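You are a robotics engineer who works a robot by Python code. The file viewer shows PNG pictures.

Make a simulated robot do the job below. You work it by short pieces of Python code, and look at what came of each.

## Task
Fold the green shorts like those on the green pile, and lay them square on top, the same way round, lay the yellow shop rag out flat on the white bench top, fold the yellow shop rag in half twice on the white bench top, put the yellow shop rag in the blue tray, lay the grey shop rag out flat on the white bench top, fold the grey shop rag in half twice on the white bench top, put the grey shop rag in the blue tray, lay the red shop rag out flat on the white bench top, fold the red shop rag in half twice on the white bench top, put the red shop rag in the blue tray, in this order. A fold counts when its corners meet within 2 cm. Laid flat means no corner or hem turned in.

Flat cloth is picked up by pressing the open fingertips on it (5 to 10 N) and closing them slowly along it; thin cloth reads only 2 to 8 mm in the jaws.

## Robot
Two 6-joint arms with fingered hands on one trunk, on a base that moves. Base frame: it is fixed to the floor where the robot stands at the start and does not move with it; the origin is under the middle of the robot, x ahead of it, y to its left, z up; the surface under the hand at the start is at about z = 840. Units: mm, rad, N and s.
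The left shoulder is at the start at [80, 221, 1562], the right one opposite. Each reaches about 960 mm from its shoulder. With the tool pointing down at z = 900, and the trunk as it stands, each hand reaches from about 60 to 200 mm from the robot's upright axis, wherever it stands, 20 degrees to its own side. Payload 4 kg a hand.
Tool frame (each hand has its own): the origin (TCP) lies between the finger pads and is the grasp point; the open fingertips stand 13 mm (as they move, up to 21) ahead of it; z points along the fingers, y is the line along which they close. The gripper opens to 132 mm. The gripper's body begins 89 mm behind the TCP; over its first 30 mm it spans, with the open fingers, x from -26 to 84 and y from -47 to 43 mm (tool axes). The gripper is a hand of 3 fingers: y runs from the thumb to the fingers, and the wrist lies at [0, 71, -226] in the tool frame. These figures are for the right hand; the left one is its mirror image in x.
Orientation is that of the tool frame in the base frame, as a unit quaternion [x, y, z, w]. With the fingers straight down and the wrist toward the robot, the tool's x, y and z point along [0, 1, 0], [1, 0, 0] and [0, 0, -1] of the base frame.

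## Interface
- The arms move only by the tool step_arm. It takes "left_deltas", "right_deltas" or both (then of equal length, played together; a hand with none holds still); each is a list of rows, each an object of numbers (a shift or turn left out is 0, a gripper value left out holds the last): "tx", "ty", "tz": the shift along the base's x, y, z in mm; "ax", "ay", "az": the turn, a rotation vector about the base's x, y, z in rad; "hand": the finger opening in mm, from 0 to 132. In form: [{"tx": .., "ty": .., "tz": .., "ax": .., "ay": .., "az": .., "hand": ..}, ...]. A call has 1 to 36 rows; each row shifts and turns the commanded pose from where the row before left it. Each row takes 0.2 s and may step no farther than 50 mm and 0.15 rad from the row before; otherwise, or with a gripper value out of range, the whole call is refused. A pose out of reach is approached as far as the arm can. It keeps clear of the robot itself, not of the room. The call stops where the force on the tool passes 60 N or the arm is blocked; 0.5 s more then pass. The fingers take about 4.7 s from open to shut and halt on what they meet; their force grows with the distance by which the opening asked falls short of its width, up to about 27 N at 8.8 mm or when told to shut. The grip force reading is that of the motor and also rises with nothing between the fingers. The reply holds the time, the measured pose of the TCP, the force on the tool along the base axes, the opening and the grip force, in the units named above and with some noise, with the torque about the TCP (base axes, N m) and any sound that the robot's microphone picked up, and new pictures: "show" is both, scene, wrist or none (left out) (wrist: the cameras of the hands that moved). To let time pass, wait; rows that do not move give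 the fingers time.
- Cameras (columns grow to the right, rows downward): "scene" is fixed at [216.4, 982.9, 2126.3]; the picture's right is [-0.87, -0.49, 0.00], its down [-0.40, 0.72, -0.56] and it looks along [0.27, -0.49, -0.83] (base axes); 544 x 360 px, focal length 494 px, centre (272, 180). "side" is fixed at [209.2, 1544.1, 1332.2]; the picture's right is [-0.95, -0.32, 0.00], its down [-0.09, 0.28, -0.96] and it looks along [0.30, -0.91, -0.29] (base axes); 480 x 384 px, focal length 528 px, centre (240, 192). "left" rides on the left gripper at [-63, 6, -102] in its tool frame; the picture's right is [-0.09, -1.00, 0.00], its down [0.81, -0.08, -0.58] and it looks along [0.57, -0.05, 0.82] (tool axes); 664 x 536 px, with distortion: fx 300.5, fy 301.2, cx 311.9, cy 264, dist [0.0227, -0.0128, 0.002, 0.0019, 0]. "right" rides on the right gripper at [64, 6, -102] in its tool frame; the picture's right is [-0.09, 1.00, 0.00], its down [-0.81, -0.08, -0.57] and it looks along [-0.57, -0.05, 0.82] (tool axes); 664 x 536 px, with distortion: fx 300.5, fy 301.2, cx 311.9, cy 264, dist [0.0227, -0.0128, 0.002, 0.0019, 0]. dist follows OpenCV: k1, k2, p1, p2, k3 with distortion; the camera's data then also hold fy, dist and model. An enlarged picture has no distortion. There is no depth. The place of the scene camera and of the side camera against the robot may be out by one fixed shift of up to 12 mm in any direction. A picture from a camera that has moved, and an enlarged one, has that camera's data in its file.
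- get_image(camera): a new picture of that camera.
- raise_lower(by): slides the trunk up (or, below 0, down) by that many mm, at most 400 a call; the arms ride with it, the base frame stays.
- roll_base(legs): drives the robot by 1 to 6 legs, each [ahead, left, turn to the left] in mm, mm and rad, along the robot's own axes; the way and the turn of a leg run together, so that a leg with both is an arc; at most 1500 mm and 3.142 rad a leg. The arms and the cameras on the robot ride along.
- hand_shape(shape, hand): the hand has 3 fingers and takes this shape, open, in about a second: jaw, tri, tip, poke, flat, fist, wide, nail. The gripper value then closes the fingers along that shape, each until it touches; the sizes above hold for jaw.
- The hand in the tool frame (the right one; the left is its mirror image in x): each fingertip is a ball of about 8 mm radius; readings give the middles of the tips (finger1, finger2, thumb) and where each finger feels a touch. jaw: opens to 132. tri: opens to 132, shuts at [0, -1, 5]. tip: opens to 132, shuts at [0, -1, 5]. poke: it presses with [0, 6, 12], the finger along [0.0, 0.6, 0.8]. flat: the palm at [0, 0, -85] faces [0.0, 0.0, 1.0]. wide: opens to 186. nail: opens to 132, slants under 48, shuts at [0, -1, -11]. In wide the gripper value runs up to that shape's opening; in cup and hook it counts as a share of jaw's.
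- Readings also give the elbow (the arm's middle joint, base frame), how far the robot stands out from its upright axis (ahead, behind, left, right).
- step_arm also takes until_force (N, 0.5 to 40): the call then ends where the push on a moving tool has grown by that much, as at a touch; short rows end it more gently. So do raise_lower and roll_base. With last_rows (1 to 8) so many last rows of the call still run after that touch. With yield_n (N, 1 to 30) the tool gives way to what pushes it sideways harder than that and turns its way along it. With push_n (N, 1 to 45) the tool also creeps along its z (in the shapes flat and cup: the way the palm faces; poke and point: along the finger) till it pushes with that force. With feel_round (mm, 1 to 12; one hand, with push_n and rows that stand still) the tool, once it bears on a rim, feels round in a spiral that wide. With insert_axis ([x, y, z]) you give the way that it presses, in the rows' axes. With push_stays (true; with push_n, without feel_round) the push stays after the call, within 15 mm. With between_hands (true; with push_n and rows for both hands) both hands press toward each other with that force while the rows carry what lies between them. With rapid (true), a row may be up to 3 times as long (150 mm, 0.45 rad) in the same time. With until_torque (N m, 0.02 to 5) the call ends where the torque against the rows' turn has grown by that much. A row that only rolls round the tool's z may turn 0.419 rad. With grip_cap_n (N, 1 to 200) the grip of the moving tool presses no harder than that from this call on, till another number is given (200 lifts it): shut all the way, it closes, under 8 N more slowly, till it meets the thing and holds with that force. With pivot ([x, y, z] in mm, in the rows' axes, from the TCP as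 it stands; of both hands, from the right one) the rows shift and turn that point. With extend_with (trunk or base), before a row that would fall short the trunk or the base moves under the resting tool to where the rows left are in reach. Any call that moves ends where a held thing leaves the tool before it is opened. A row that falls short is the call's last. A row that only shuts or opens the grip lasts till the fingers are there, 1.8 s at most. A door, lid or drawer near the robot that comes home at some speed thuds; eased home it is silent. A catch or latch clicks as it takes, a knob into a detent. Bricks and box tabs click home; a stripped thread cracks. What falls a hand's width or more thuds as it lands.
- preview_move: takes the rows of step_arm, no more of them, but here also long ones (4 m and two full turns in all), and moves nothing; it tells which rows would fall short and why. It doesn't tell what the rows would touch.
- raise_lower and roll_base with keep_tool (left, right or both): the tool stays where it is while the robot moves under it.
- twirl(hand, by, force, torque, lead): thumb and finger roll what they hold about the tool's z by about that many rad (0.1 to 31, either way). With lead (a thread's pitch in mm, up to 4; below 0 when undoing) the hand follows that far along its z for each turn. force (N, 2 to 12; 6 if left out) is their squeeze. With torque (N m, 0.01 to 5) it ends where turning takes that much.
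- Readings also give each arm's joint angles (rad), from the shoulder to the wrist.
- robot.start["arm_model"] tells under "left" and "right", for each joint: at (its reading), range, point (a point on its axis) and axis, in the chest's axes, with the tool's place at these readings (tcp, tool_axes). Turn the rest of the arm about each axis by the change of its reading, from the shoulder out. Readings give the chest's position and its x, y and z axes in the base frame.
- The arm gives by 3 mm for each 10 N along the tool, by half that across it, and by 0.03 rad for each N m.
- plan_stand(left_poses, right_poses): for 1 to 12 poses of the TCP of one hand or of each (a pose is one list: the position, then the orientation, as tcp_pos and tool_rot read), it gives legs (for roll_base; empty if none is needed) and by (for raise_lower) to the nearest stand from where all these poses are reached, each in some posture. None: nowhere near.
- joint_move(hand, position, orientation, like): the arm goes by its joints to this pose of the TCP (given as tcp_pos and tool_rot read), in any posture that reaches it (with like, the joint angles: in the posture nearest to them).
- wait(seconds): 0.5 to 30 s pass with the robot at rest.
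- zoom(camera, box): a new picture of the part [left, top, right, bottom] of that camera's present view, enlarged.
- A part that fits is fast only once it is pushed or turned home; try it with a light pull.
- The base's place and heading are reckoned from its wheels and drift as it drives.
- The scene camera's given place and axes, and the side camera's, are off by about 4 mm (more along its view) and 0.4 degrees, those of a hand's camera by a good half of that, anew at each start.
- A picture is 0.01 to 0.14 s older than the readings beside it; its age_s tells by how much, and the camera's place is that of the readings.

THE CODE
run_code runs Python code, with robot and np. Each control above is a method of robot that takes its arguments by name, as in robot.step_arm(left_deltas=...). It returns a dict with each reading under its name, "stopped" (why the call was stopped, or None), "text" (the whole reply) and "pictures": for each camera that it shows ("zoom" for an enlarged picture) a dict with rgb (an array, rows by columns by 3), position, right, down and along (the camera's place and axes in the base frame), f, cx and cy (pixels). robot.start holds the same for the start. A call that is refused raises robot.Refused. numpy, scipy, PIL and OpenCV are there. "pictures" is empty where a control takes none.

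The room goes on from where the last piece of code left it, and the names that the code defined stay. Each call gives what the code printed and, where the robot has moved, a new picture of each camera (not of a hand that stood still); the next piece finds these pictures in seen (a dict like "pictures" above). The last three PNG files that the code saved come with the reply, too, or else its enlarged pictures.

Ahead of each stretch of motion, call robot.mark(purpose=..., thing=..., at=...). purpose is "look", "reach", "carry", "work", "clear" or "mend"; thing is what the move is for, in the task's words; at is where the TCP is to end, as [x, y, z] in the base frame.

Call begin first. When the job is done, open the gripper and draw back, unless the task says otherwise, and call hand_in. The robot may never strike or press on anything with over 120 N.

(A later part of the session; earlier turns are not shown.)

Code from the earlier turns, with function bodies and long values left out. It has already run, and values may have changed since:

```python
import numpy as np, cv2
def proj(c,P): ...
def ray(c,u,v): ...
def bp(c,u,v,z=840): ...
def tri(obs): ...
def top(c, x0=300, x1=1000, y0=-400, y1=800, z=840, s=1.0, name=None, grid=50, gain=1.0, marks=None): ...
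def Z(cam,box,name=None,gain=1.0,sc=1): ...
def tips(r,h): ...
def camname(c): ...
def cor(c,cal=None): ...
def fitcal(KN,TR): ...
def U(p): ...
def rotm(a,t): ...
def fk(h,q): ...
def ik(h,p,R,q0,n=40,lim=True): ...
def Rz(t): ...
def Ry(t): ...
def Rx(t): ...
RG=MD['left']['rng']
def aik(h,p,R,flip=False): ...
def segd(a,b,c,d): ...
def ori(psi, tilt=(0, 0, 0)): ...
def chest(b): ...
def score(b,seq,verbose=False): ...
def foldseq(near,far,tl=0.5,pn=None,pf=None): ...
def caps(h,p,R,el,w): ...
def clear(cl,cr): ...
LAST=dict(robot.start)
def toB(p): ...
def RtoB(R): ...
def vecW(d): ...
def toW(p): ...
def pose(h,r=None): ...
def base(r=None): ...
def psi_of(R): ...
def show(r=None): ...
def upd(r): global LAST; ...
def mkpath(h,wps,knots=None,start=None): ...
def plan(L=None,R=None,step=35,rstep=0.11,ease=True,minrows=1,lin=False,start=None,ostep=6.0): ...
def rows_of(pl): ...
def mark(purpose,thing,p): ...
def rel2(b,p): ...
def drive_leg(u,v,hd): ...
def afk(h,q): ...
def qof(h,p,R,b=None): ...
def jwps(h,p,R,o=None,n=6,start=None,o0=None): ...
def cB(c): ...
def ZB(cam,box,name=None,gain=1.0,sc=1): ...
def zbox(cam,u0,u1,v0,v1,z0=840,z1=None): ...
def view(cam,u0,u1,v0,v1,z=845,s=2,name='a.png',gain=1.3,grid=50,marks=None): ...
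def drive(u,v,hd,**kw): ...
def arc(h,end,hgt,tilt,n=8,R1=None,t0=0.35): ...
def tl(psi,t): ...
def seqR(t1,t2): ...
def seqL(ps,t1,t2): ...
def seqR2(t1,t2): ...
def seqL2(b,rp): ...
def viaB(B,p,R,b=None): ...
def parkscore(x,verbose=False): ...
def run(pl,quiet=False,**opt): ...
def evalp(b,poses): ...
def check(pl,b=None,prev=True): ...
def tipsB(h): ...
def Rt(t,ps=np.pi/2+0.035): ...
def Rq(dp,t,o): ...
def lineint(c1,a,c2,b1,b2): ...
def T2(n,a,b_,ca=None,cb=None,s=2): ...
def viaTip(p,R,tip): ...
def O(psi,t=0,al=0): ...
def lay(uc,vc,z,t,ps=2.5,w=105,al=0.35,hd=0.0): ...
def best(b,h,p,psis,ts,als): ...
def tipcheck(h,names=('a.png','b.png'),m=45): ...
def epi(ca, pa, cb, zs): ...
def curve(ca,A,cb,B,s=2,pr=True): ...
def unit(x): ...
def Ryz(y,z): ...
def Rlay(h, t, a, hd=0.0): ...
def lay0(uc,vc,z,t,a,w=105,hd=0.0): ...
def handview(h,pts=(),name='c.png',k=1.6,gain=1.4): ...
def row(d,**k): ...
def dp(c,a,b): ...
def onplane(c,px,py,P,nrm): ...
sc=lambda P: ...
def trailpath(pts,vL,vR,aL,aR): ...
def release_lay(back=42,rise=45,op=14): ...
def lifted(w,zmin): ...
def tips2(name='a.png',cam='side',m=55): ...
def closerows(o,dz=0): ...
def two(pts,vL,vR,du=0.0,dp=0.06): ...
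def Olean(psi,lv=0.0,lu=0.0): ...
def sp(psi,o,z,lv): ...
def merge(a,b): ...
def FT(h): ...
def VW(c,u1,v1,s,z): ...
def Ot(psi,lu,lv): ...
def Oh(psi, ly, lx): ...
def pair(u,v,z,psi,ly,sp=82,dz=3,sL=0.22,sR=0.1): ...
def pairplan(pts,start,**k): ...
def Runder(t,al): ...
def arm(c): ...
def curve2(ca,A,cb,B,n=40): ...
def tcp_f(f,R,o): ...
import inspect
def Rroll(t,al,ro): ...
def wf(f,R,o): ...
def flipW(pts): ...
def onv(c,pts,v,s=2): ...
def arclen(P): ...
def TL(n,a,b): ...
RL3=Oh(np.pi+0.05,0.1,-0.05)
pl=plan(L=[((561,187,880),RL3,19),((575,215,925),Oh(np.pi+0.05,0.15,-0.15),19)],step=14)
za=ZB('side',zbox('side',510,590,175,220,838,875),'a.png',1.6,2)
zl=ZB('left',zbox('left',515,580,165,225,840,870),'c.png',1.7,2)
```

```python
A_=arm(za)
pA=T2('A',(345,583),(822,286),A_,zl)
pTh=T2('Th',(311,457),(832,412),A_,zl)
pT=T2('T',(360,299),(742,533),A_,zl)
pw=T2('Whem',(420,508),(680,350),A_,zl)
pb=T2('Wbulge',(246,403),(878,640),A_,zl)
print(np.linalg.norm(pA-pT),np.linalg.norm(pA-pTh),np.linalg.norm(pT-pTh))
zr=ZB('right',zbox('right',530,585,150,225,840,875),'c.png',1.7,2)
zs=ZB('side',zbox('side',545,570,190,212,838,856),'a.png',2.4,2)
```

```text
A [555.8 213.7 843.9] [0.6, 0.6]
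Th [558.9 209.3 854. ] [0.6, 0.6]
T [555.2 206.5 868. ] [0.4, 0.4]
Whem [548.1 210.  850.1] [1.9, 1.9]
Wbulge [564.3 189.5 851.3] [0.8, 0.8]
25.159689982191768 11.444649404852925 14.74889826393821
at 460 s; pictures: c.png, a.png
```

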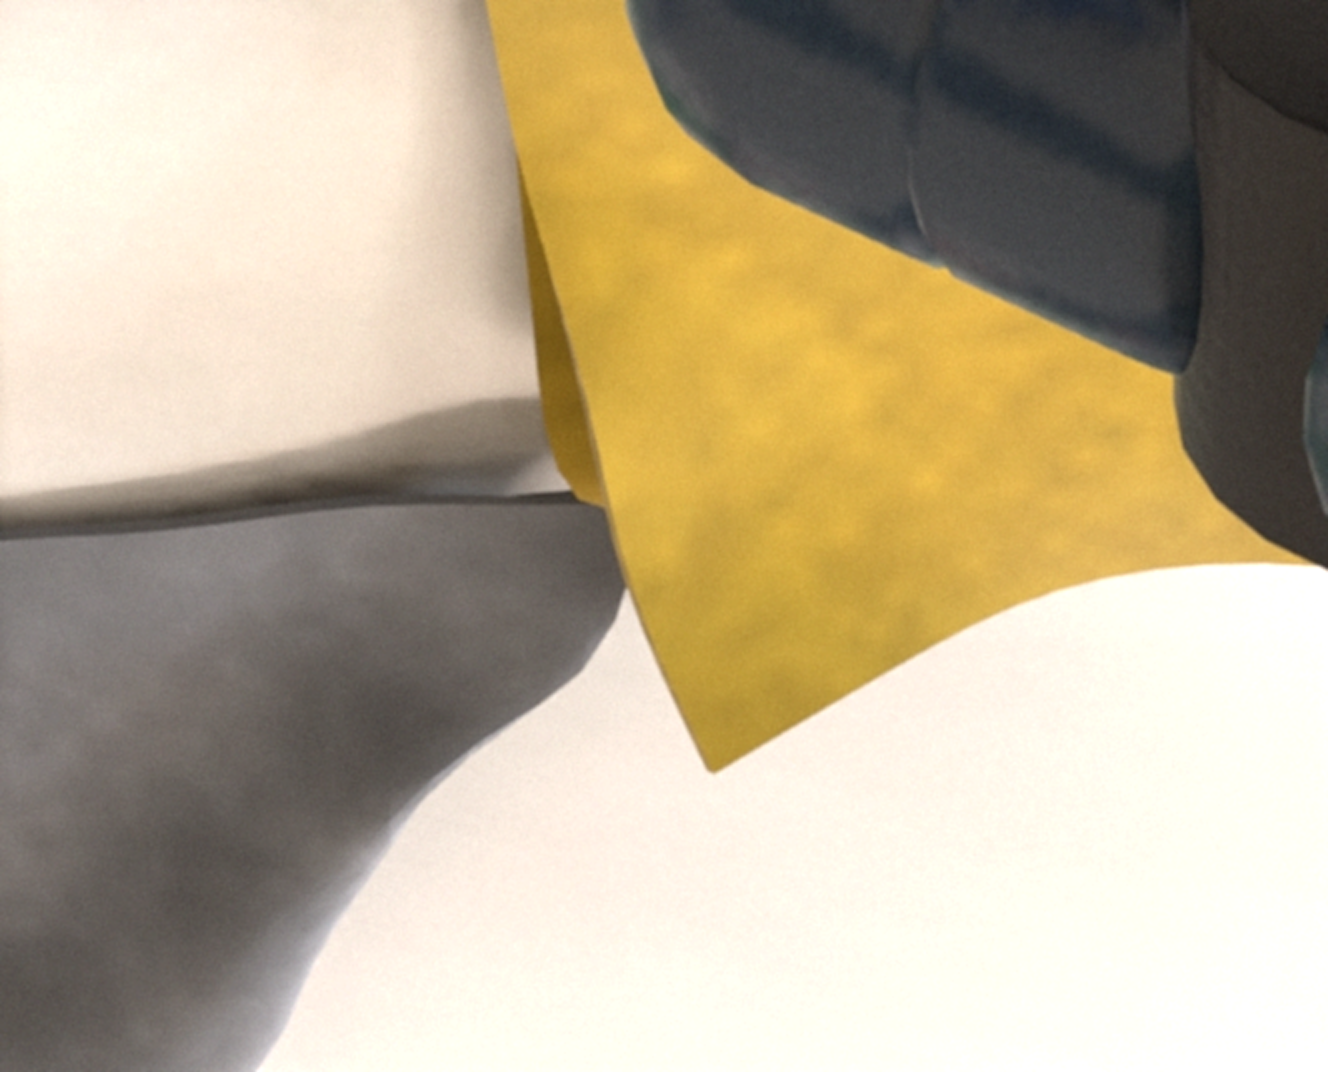

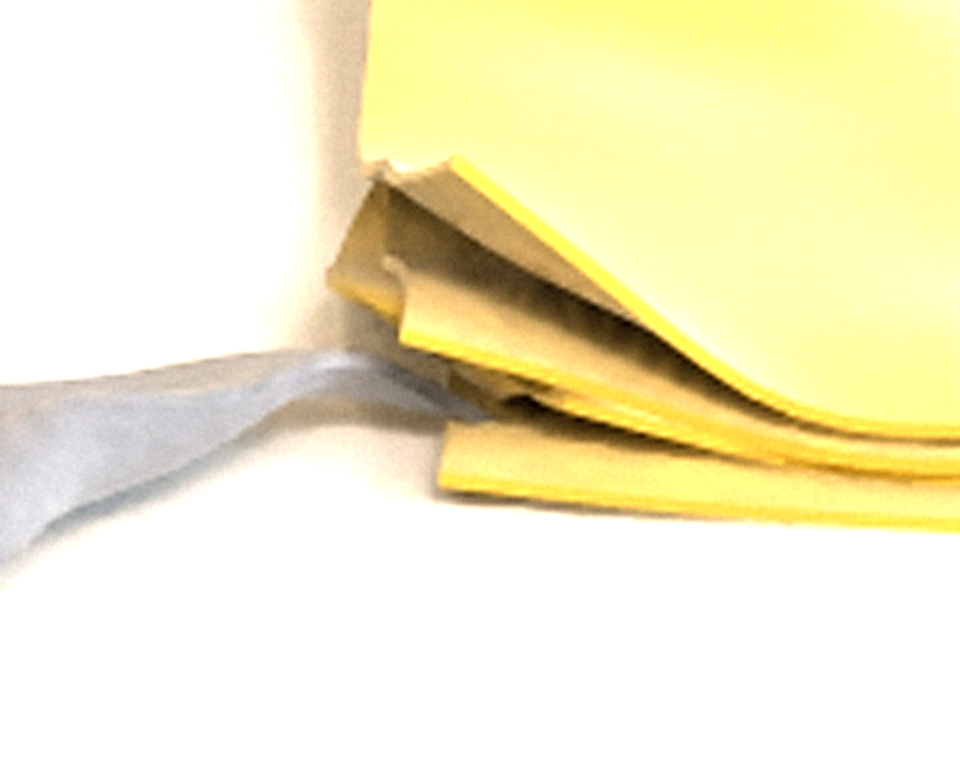

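```python
RL4=Oh(np.pi+0.05,-0.2,-0.03)
def tcp_out(f,R,o): return np.array(f,float)-R@np.array([-12,o/2+8.5,5])
print(tcp_out((556,205,857),RL4,19), tcp_out((556,205,857),RL4,19)+RL4@np.array([12,18,5]),tcp_out((556,205,857),RL4,19)+RL4@np.array([0,-18.5,4]))
W=[(tcp_out(f,RL4,19),RL4,19) for f in[(548,203,888),(551,204,871),(556,205,859)]]
pl=plan(L=W,step=10,rstep=0.08)
if check(pl):
    mark('work','yellow shop rag',W[-1][0])
    run(pl,quiet=True)
    r=upd(robot.step_arm(left_deltas=[row([0,0,-1.5])]*7,until_force=8));show()
    upd(robot.wait(seconds=1.0))
za=ZB('side',zbox('side',510,590,175,220,838,875),'a.png',1.6,2)
zl=ZB('left',[230,120,410,280],'b.png',1.6,2)
print(np.round(tipsB('left'),1),FT('left'))
```

```text
[573.18073524 194.0531756  865.83115918] [557.12729687 181.03715729 857.71510203] [592.08609236 194.93527947 865.58751062]
rows 10 margin(row,joint) {'left': (0.18, 0, 5)} clear (92, 6)
every row is in reach
t 464.1 stopped None base [ -42.38  138.24   -0.   1535.3 ]
left [573.  193.1 860.4] psi -3.09 z [ 0.19 -0.02 -0.98] F [-1.4 -0.2  6.9] open 18.2 grip 0.0 q [-0.37  0.25  1.1  -0.59 -0.58 -2.34]
right [543.9  30.3 950.7] psi 3.04 z [ 0.07  0.15 -0.99] F [ 2.4  2.2 -1.3] open 18.9 grip 0.1 q [-0.2   0.13  1.56 -0.12 -0.92 -2.75]
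  | left joints allow a turn about the tool's z of: [0.175, -1.745]
  | stops so far: 1, the hardest at 65 N
[[557.4 204.3 851.8]
 [558.  179.9 852.7]
 [592.4 193.8 860.1]] (array([-0.6558236, -0.1410511,  7.5      ]), array([0.11484938, 0.12533802, 0.03      ]))
at 465 s; pictures: scene, left, side, a.png, b.png
```

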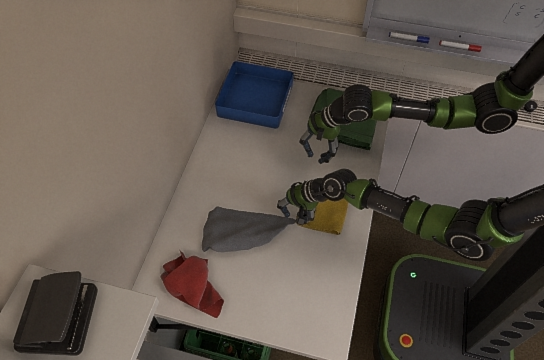

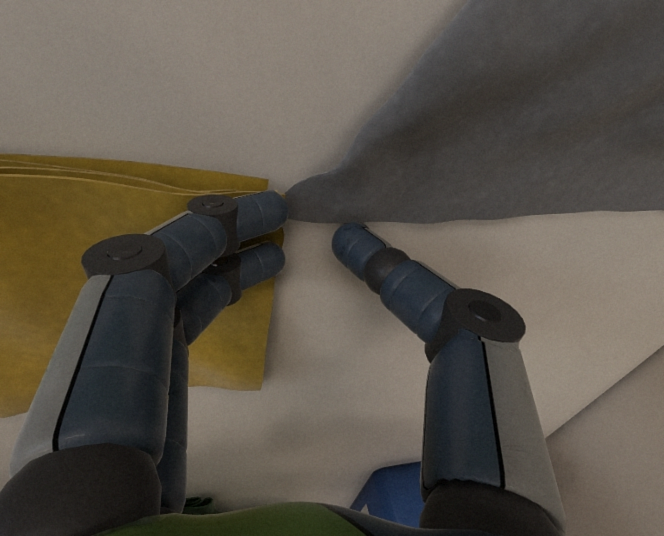

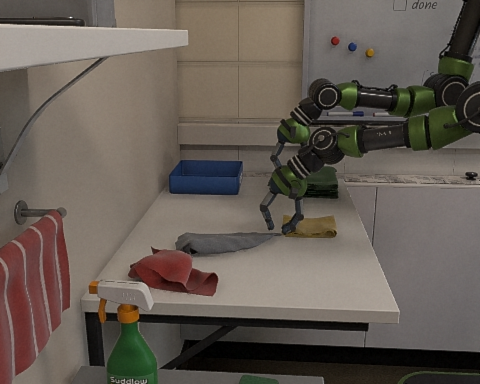

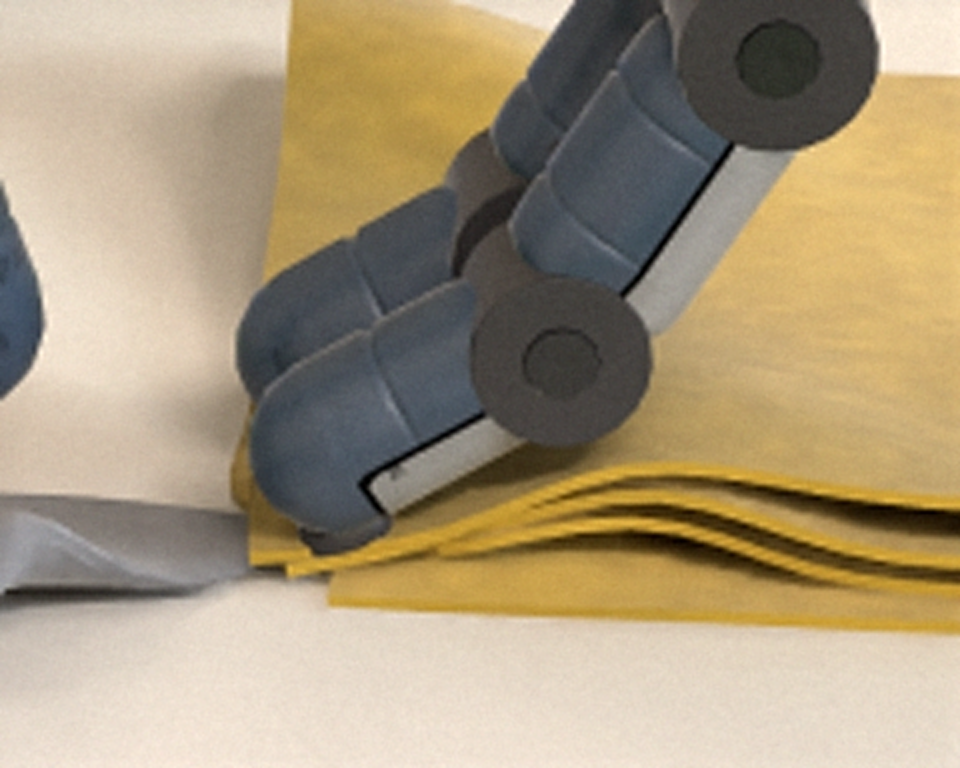

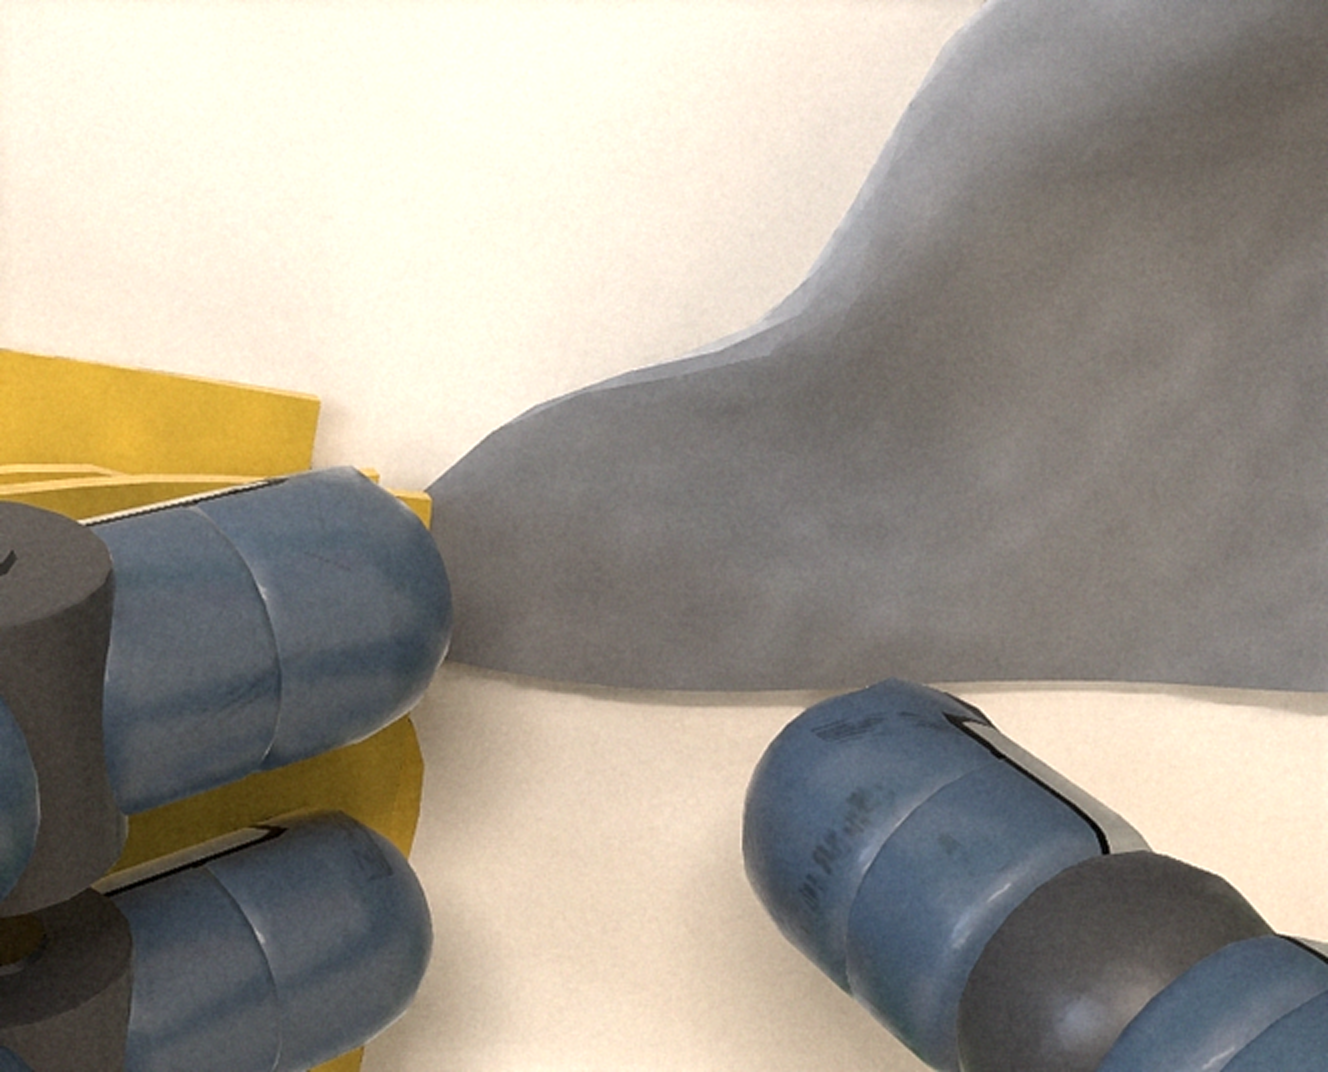

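```python
upd(robot.wait(seconds=2.0))
pl=plan(L=[((573,194,882),RL4,19),((585,225,925),Oh(np.pi+0.05,0.0,-0.15),19)],step=14)
if check(pl):
    mark('clear','yellow shop rag',(585,225,925))
    run(pl,quiet=True)
    upd(robot.wait(seconds=1.0));show()
za=ZB('side',zbox('side',510,590,175,220,838,875),'a.png',1.6,2)
zl=ZB('left',zbox('left',515,580,165,225,840,870),'c.png',1.7,2)
```

```text
rows 8 margin(row,joint) {'left': (0.2, 8, 5)} clear (94, 0)
every row is in reach
t 470.2 stopped None base [ -40.87  138.48   -0.   1535.2 ]
left [584.1 225.1 921.5] psi -3.09 z [ 0.01 -0.16 -0.99] F [ 0.3 -0.6 -1. ] open 18.9 grip 0.1 q [-0.21  0.29  1.27 -0.07 -0.85 -2.79]
right [544.5  30.3 950.5] psi 3.04 z [ 0.07  0.15 -0.99] F [ 2.7  2.4 -1.6] open 18.9 grip 0.1 q [-0.2   0.13  1.56 -0.12 -0.93 -2.75]
  | stops so far: 1, the hardest at 65 N
at 470 s; pictures: scene, left, side, a.png, c.png
```

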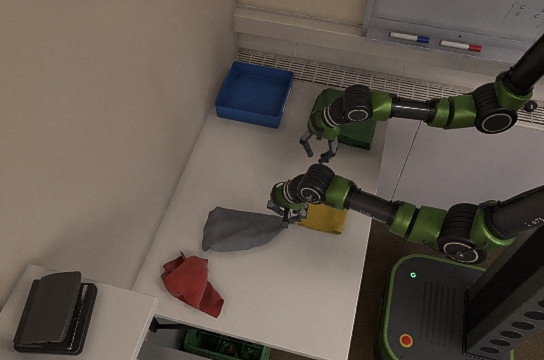

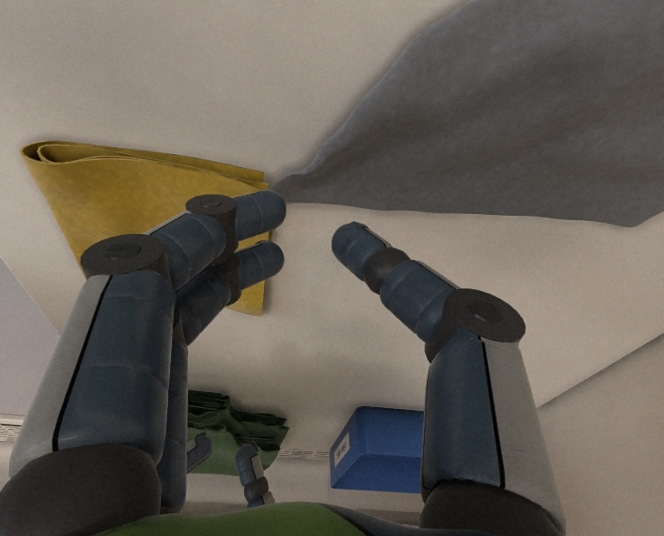

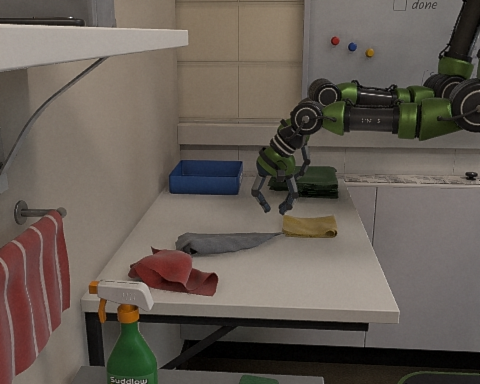

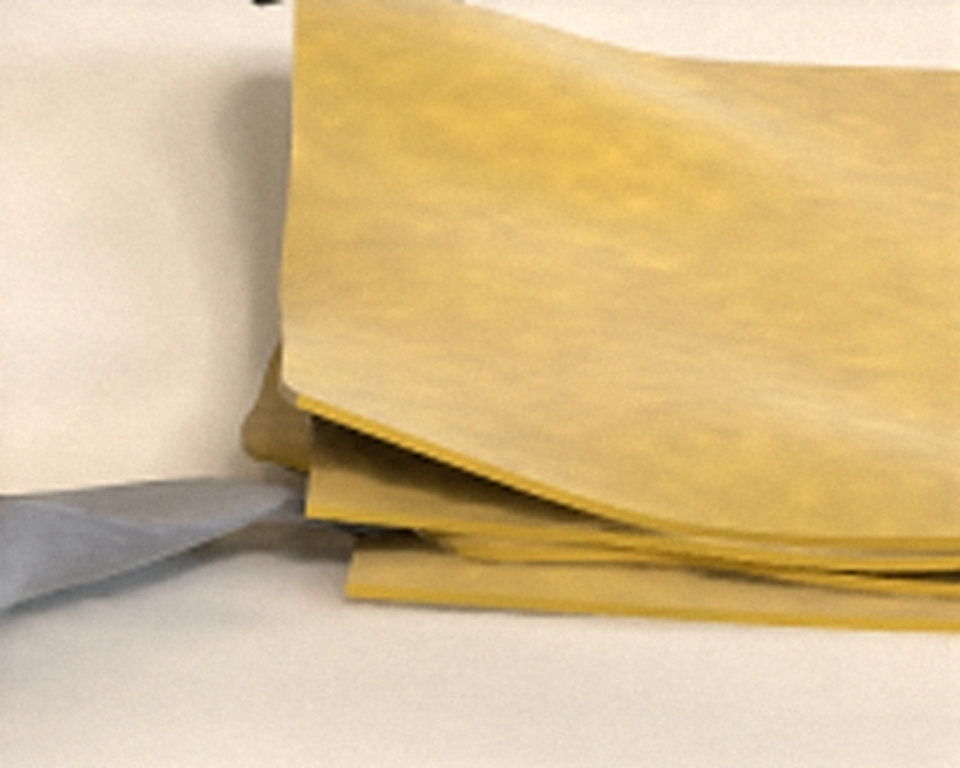

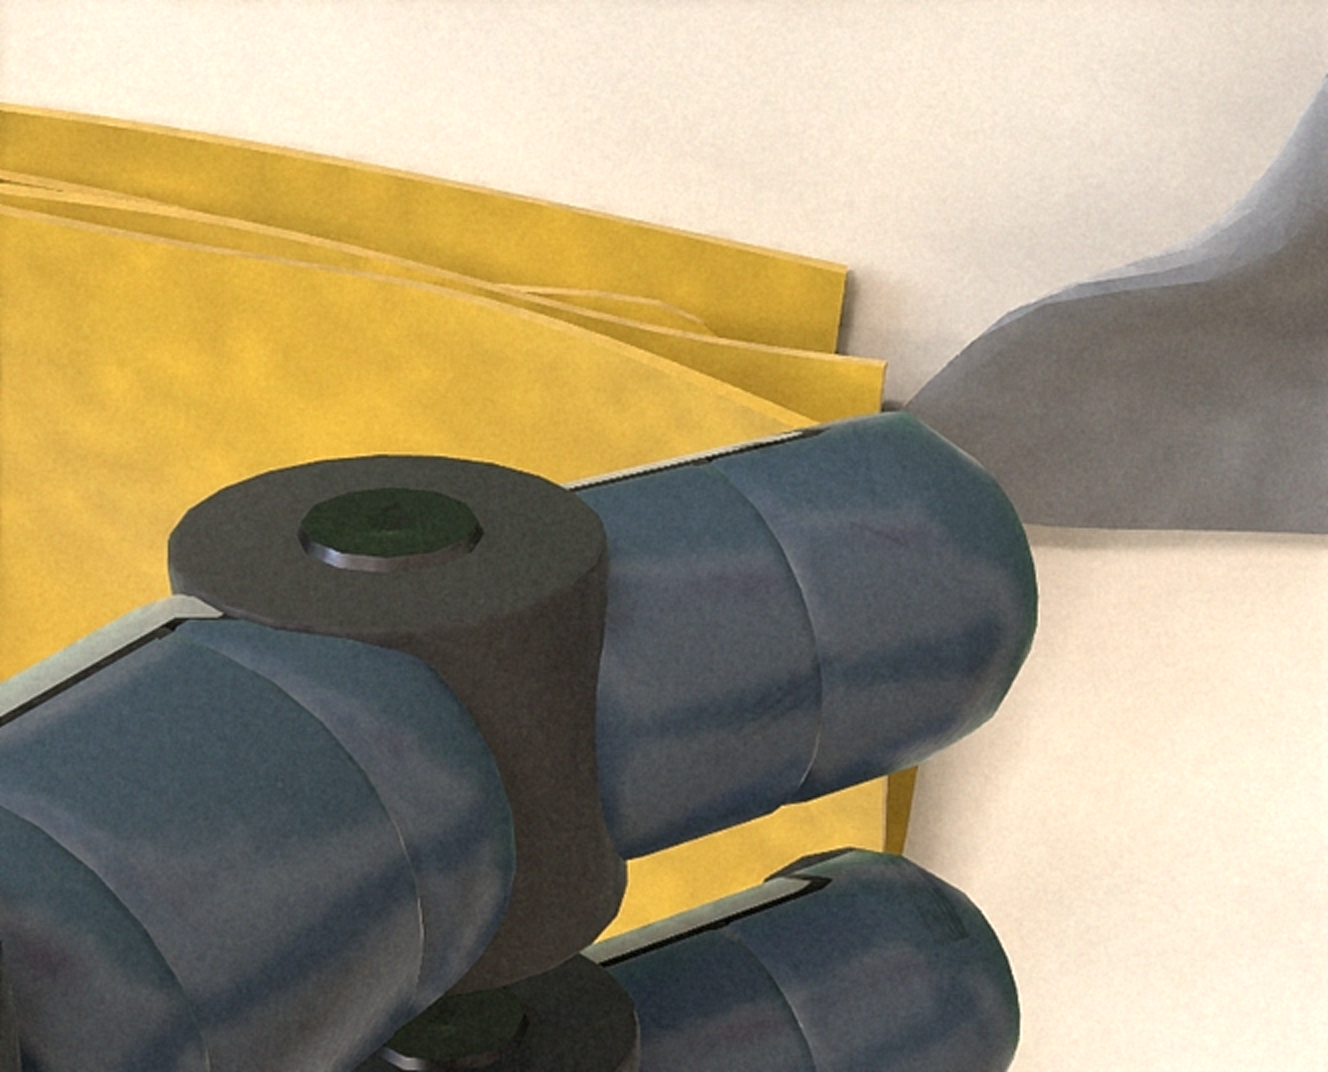

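```python
A_=arm(za)
pA=T2('A',(346,592),(848,268),A_,zl)
pTh=T2('Th',(307,511),(886,363),A_,zl)
for v in (204,207,210): print('T at v',v,onv(A_,[(296,401)],v).round(1),np.linalg.norm(onv(A_,[(296,401)],v)[0]-pA).round(1))
zr=ZB('right',zbox('right',530,585,150,225,840,875),'c.png',1.7,2)
c=view('scene',380,960,-130,560,z=845,s=1.8,name='a.png')
za=ZB('side',zbox('side',540,850,180,360,838,890),'b.png',1.5,2)
```

```text
A [555.7 213.8 843. ] [0.5, 0.5]
Th [559.3 210.3 849.2] [0.6, 0.6]
T at v 204 [[560.9 204.  857.1]] 18.0
T at v 207 [[561.  207.  858.3]] 17.5
T at v 210 [[561.1 210.  859.4]] 17.7
at 470 s; pictures: c.png, a.png, b.png
```

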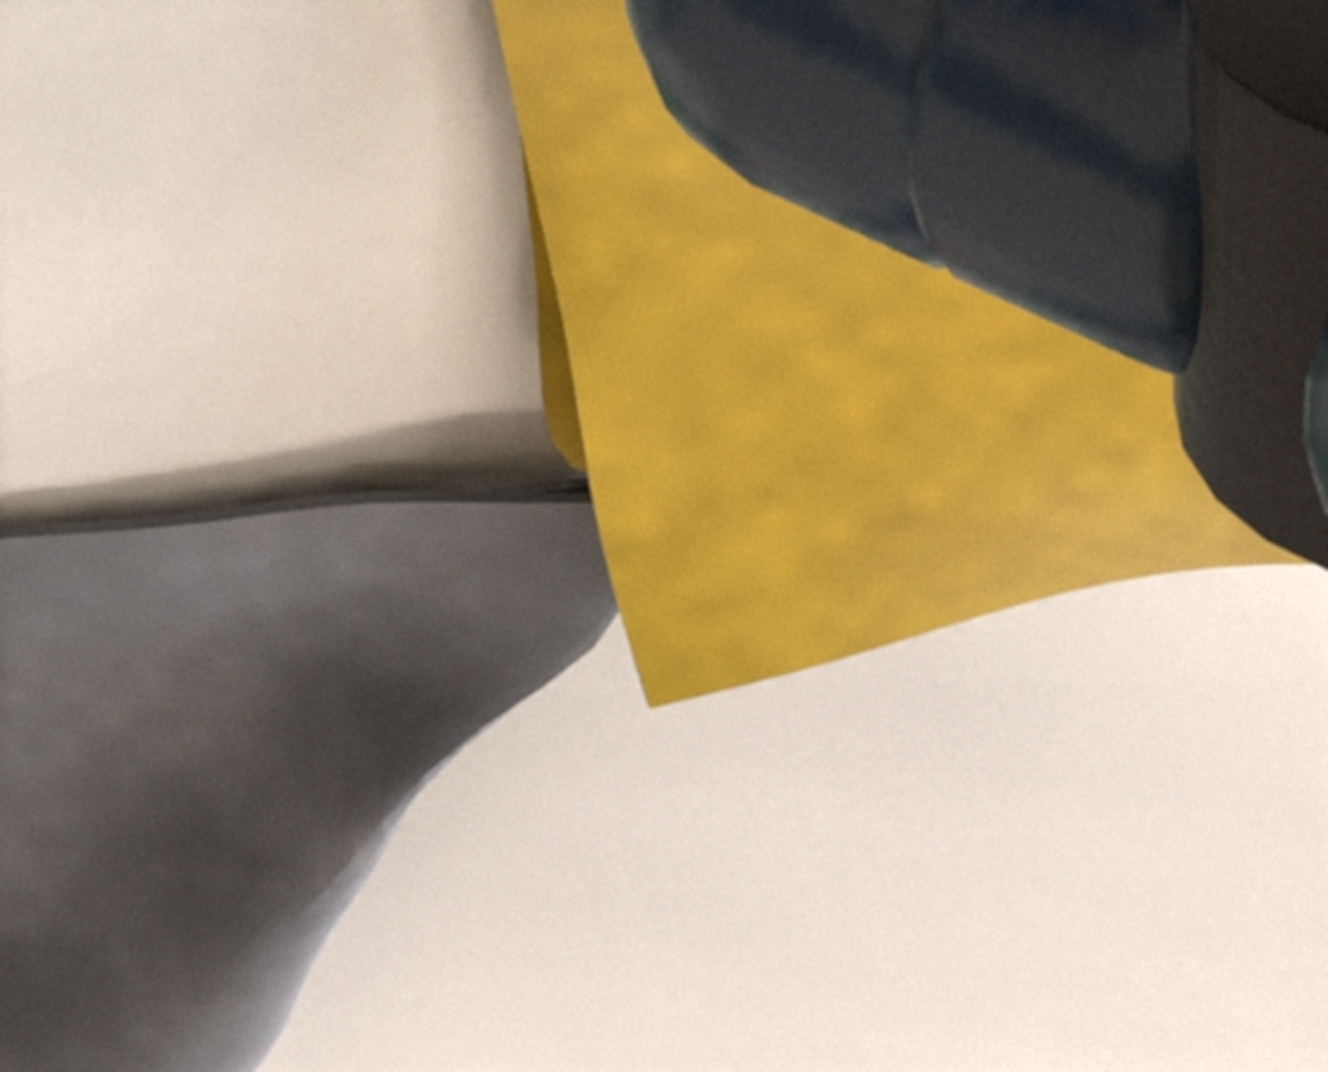

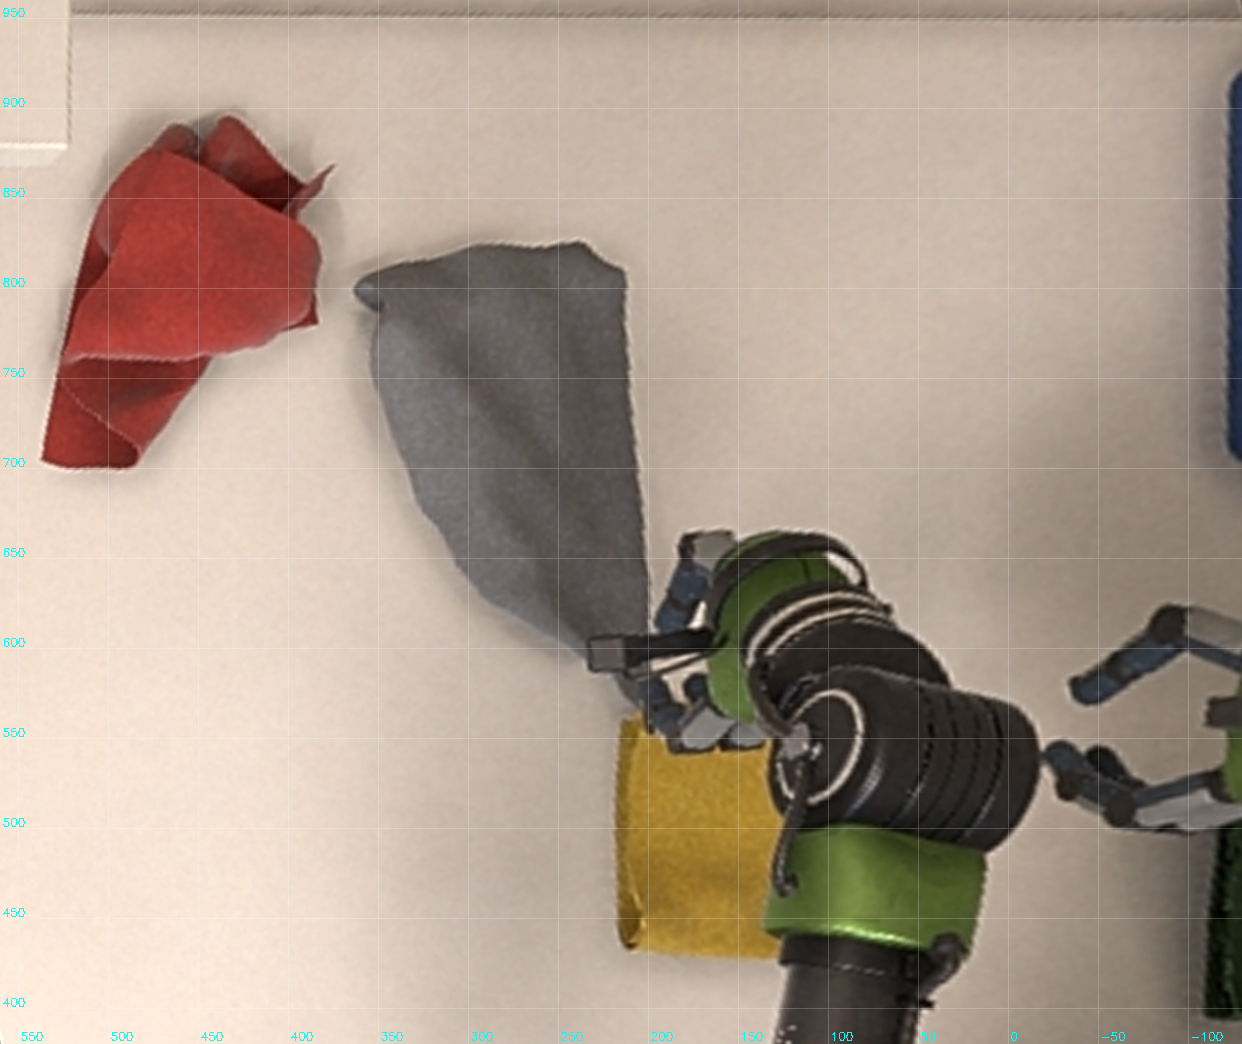

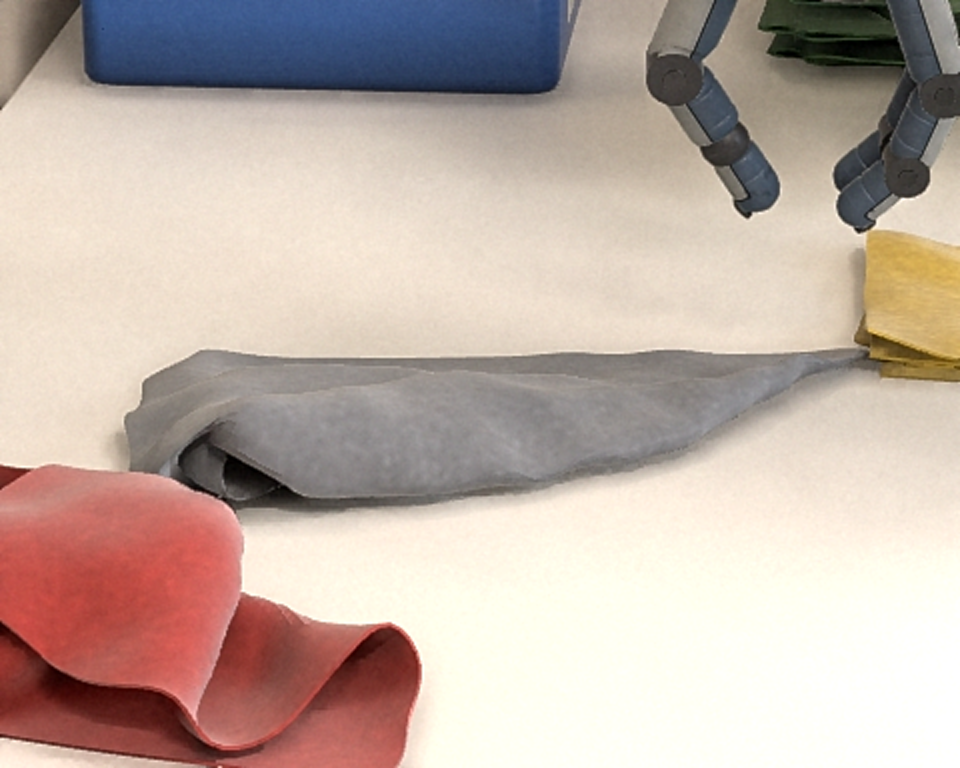

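```python
print(RG)
for b in ([181,138,0,1535],[220,138,0,1535]):
  for al in (0.3,0.55,0.8):
    for t in (0.35,0.5,0.7):
        R=Runder(t,np.pi+al);p=tcp_f((565,172,851),R,44)
        o,cl=evalp(np.array(b,float),{'left':(p,R)})
        print(b[0],al,t,p.round(0),np.round(o['left'][0],2),round(o['left'][1],2))
for b in ([181,138,0,1535],):
  for p,psi in(((533,188,852),2.36),((850,-192,856),2.36),((850,-192,960),2.36)):
    o,cl=evalp(np.array(b,float),{'right':(np.array(p,float),Oh(psi,0,0))});print(p,np.round(o['right'][0],2),round(o['right'][1],2))
```

```text
[[-1.8675   1.8675 ]
 [-1.15192  2.16421]
 [ 0.03491  2.56563]
 [-2.86234  2.86234]
 [-2.00713  2.00713]
 [-3.00197  3.00197]]
181 0.3 0.35 [539. 164. 866.] [-0.34  0.24  1.06  0.66 -2.13  0.75] -0.13
181 0.3 0.5 [542. 165. 870.] [-0.31  0.36  0.82  0.7  -2.17  0.7 ] -0.17
181 0.3 0.7 [546. 166. 874.] [-0.27  0.65  0.21  0.67 -2.11  0.5 ] -0.11
181 0.55 0.35 [542. 158. 866.] [-0.3   0.18  1.14  0.8  -2.02  0.94] -0.01
181 0.55 0.5 [544. 159. 870.] [-0.25  0.27  0.95  0.87 -2.08  0.88] -0.07
181 0.55 0.7 [548. 161. 874.] [-0.2   0.47  0.52  0.89 -2.11  0.72] -0.1
181 0.8 0.35 [546. 153. 866.] [-0.26  0.11  1.24  0.91 -1.88  1.1 ] 0.13
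181 0.8 0.5 [548. 155. 870.] [-0.19  0.18  1.08  1.   -1.95  1.04] 0.06
181 0.8 0.7 [551. 158. 874.] [-0.13  0.31  0.79  1.08 -2.03  0.92] -0.03
220 0.3 0.35 [539. 164. 866.] [-0.38  0.13  1.21  0.7  -2.14  0.81] -0.14
220 0.3 0.5 [542. 165. 870.] [-0.34  0.23  1.02  0.76 -2.21  0.77] -0.2
220 0.3 0.7 [546. 166. 874.] [-0.29  0.41  0.62  0.77 -2.23  0.65] -0.23
220 0.55 0.35 [542. 158. 866.] [-0.32  0.07  1.28  0.83 -2.02  0.98] -0.01
220 0.55 0.5 [544. 159. 870.] [-0.27  0.15  1.12  0.9  -2.09  0.94] -0.09
220 0.55 0.7 [548. 161. 874.] [-0.21  0.29  0.82  0.97 -2.16  0.84] -0.16
220 0.8 0.35 [546. 153. 866.] [-0.28  0.    1.36  0.93 -1.87  1.13] 0.14
220 0.8 0.5 [548. 155. 870.] [-0.21  0.06  1.23  1.02 -1.95  1.07] 0.06
220 0.8 0.7 [551. 158. 874.] [-0.14  0.17  0.99  1.12 -2.05  0.99] -0.04
(533, 188, 852) [-0.96  0.06  1.37 -0.69 -1.57 -1.35] 0.44
(850, -192, 856) [ 0.11  0.62  0.54 -0.67 -0.7  -2.04] 0.1
(850, -192, 960) [ 0.11  0.47  1.11 -0.48 -1.05 -2.34] 0.66
at 470 s; pictures: none, as the robot has not moved
```

```python
for b in ([181,138,0,1535],):
  for al in (-0.3,-0.55,-0.8,-1.0):
    for t in (0.35,0.5,0.7):
        R=Runder(t,np.pi+al);p=tcp_f((570,185,851),R,44)
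        o,cl=evalp(np.array(b,float),{'right':(p,R)})
        print(b[0],al,t,p.round(0),np.round(o['right'][0],2),round(o['right'][1],2))
  for ly in (0.3,0.5):
    for psi in (2.4,2.8,3.14):
        R=Oh(psi,ly,0);p=np.array([545,180,865.])
        o,cl=evalp(np.array(b,float),{'right':(p,R)})
        print('thumb',psi,ly,np.round(o['right'][0],2),round(o['right'][1],2))
```

```text
181 -0.3 0.35 [544. 193. 866.] [-0.5   0.38  0.85  0.75 -1.99  0.84] 0.02
181 -0.3 0.5 [547. 192. 870.] [-0.46  0.54  0.51  0.78 -1.99  0.72] 0.02
181 -0.3 0.7 [551. 191. 874.] [-0.42  0.68  0.21  0.82 -2.06  0.62] -0.32
181 -0.55 0.35 [547. 199. 866.] [-0.46  0.29  0.98  0.88 -1.87  1.02] 0.14
181 -0.55 0.5 [549. 198. 870.] [-0.41  0.39  0.77  0.95 -1.92  0.93] 0.09
181 -0.55 0.7 [553. 196. 874.] [-0.36  0.65  0.21  0.98 -1.92  0.69] -0.1
181 -0.8 0.35 [551. 204. 866.] [-0.44  0.21  1.11  0.97 -1.72  1.18] 0.29
181 -0.8 0.5 [553. 202. 870.] [-0.38  0.27  0.96  1.08 -1.79  1.1 ] 0.22
181 -0.8 0.7 [556. 199. 874.] [-0.31  0.41  0.63  1.17 -1.87  0.94] 0.14
181 -1.0 0.35 [555. 208. 866.] [-0.42  0.14  1.2   1.03 -1.58  1.29] 0.43
181 -1.0 0.5 [557. 206. 870.] [-0.36  0.18  1.08  1.15 -1.65  1.2 ] 0.36
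181 -1.0 0.7 [559. 202. 874.] [-0.28  0.27  0.85  1.28 -1.75  1.07] 0.25
thumb 2.4 0.3 [-0.74  0.04  1.46 -0.4  -1.47 -1.63] 0.54
thumb 2.8 0.3 [-0.74  0.04  1.47 -0.36 -1.32 -2.  ] 0.68
thumb 3.14 0.3 [-0.74  0.03  1.47 -0.28 -1.21 -2.34] 0.66
thumb 2.4 0.5 [-0.62  0.06  1.43 -0.2  -1.45 -1.76] 0.56
thumb 2.8 0.5 [-0.64  0.11  1.37 -0.17 -1.37 -2.13] 0.64
thumb 3.14 0.5 [-0.67  0.14  1.33 -0.13 -1.31 -2.45] 0.55
at 470 s; pictures: none, as the robot has not moved
```

```python
def tcp_th(f,R,o): return np.array(f,float)-R@np.array([0,-(o/2+9),4])
RT=Oh(np.pi,0.5,0.0)
mark('reach','yellow shop rag',tcp_th((585,178,862),RT,44))
r=drive(181,138,0)
pl=plan(L=[((720,350,1010),Oh(2.4,-0.1,-0.25),30),((620,420,1020),Oh(1.8,-0.3,-0.2),40)],R=[((650,120,945),Oh(np.pi-0.05,0.25,0.07),34),(tcp_th((590,178,866),RT,44),RT,44)],step=30)
check(pl)
```

```text
t 477.1 stopped stopped in leg 1: the robot was blocked (the scanner: something stands in the base's way); the commanded pose is now the measured one base [ -286.8    518.8     -2.68 -1465.11]
left [ -873.1    20.3 -1038.2] psi 0.41 z [ 0.07 -0.59  0.8 ] F [-0.  -1.   0.6] open 18.9 grip 0.0 q [-0.21  0.29  1.28 -0.07 -0.85 -2.79]
right [ -742.5   -97.6 -1135.5] psi 0.53 z [-0.13 -0.39  0.91] F [-3.1  0.2  1.8] open 18.9 grip 0.0 q [-0.2   0.13  1.56 -0.12 -0.93 -2.75]
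  | stops so far: 2, the hardest at 65 N
  | stopped in leg 1: the robot was blocked (the scanner: something stands in the base's way); the commanded pose is now the measured one
rows 137 margin(row,joint) {'left': (-21.3, 129, 0), 'right': (-22.1, 119, 4)} clear (-78, 102)
left hand would fall short: row 14, 15, 16, 17, 18, 19, 20, 21, 22, 23, 24, 25, 26, 27, 28, 29, 30, 31, 32, 33, 34, 35, 36 (row 14: the arm is stretched; short by 9.0 mm and 0.0 rad; the last pose is in reach with the trunk moved by -700.0 mm; with extend_with the robot looks for a place from which the rows are in reach)
right hand would fall short: row 12, 13, 14, 15, 16, 17, 18, 19, 20, 21, 22, 23, 24, 25, 26, 27, 28, 29, 30, 31, 32, 33, 34, 35, 36 (row 12: the arm is stretched; short by 39.0 mm and 0.017 rad; no clear posture reaches the last pose from here; with extend_with the robot looks for a place from which the rows are in reach)
at 477 s; pictures: scene, right, left, side
```

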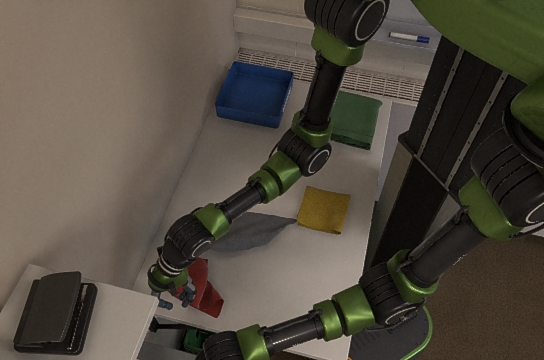

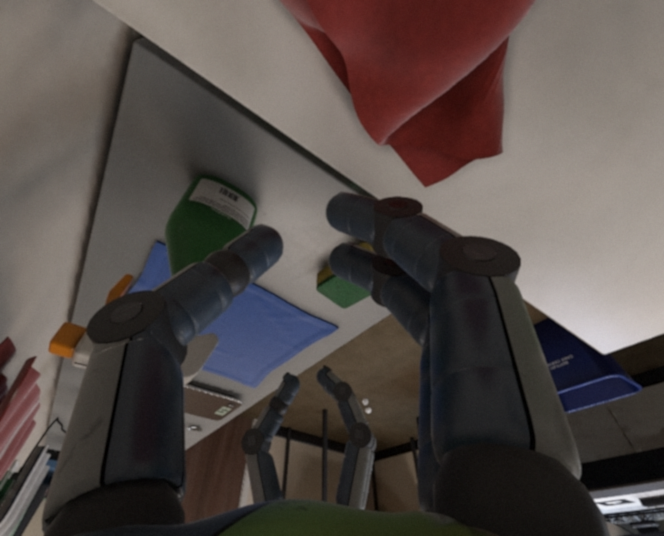

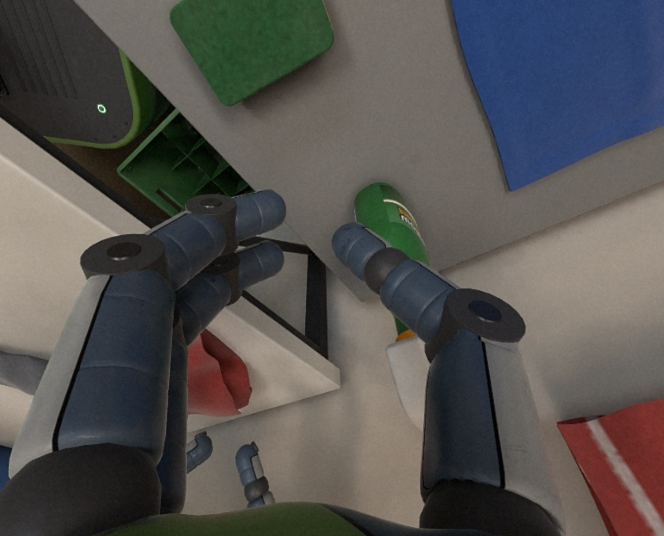

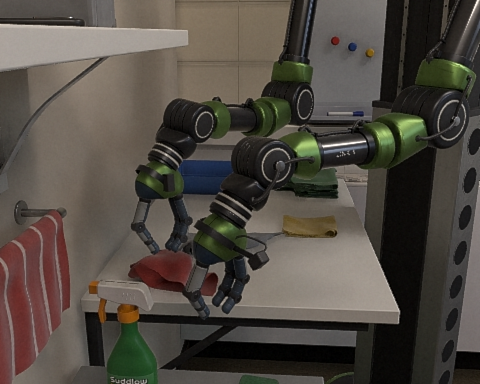

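```python
import types,dis
fs={k:v for k,v in globals().items() if isinstance(v,types.FunctionType) and v.__module__ in(None,'__main__',__name__)}
def gl(code):
    s={i.argval for i in dis.get_instructions(code) if i.opname=='LOAD_GLOBAL'}
    for c_ in code.co_consts:
        if isinstance(c_,types.CodeType): s|=gl(c_)
    return s
use={}
for k,v in fs.items():
    for n_ in gl(v.__code__):
        if n_ in globals() and not callable(globals()[n_]) and not isinstance(globals()[n_],types.ModuleType): use.setdefault(n_,[]).append(k)
for n_,v in use.items(): print(n_,v)
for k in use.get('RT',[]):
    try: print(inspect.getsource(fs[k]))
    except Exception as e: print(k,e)
print(LAST['text'])
```

```text
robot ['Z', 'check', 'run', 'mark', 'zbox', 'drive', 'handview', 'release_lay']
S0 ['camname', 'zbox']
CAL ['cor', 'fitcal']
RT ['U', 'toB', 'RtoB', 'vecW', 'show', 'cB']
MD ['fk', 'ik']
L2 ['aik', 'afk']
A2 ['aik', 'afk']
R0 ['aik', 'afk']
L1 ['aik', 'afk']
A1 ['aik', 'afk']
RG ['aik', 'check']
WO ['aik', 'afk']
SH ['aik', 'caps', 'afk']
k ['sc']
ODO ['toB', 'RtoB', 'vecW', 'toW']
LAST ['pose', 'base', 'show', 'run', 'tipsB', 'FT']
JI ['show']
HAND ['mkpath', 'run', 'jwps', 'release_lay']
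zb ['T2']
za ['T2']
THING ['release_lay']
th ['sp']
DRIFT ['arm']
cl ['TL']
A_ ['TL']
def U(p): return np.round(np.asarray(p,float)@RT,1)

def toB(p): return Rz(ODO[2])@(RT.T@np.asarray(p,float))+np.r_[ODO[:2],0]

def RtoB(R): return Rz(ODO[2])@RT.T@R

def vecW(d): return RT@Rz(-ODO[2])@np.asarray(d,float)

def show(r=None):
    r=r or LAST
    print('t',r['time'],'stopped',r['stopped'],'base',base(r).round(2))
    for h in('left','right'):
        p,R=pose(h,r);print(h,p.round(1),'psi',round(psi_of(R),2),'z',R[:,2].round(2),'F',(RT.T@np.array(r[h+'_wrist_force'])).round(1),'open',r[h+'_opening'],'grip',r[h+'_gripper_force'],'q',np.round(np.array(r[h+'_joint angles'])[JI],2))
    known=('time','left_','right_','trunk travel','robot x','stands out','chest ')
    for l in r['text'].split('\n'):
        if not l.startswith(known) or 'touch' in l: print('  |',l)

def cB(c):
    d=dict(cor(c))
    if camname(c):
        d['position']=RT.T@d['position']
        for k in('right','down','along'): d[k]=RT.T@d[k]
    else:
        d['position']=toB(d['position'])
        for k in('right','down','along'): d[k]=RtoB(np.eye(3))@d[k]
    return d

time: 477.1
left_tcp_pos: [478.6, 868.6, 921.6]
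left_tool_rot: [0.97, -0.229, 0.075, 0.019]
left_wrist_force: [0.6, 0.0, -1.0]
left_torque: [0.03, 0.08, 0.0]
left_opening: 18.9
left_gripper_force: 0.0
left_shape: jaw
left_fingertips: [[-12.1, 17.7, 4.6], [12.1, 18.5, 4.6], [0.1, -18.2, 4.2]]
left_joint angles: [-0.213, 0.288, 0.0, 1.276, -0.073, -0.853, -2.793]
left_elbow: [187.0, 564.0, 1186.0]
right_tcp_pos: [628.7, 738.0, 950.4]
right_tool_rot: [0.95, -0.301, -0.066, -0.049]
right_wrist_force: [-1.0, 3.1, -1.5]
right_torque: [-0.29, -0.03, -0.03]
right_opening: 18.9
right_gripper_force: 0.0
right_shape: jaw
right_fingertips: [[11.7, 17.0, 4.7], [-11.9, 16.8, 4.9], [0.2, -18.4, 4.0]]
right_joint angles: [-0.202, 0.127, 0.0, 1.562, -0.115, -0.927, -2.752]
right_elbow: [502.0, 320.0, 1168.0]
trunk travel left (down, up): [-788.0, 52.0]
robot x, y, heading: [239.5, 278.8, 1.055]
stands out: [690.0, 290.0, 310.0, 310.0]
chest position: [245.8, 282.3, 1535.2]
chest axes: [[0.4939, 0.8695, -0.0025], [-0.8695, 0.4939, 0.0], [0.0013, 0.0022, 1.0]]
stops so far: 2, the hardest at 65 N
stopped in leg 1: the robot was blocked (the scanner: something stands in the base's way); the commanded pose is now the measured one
at 477 s; pictures: none, as the robot has not moved
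```

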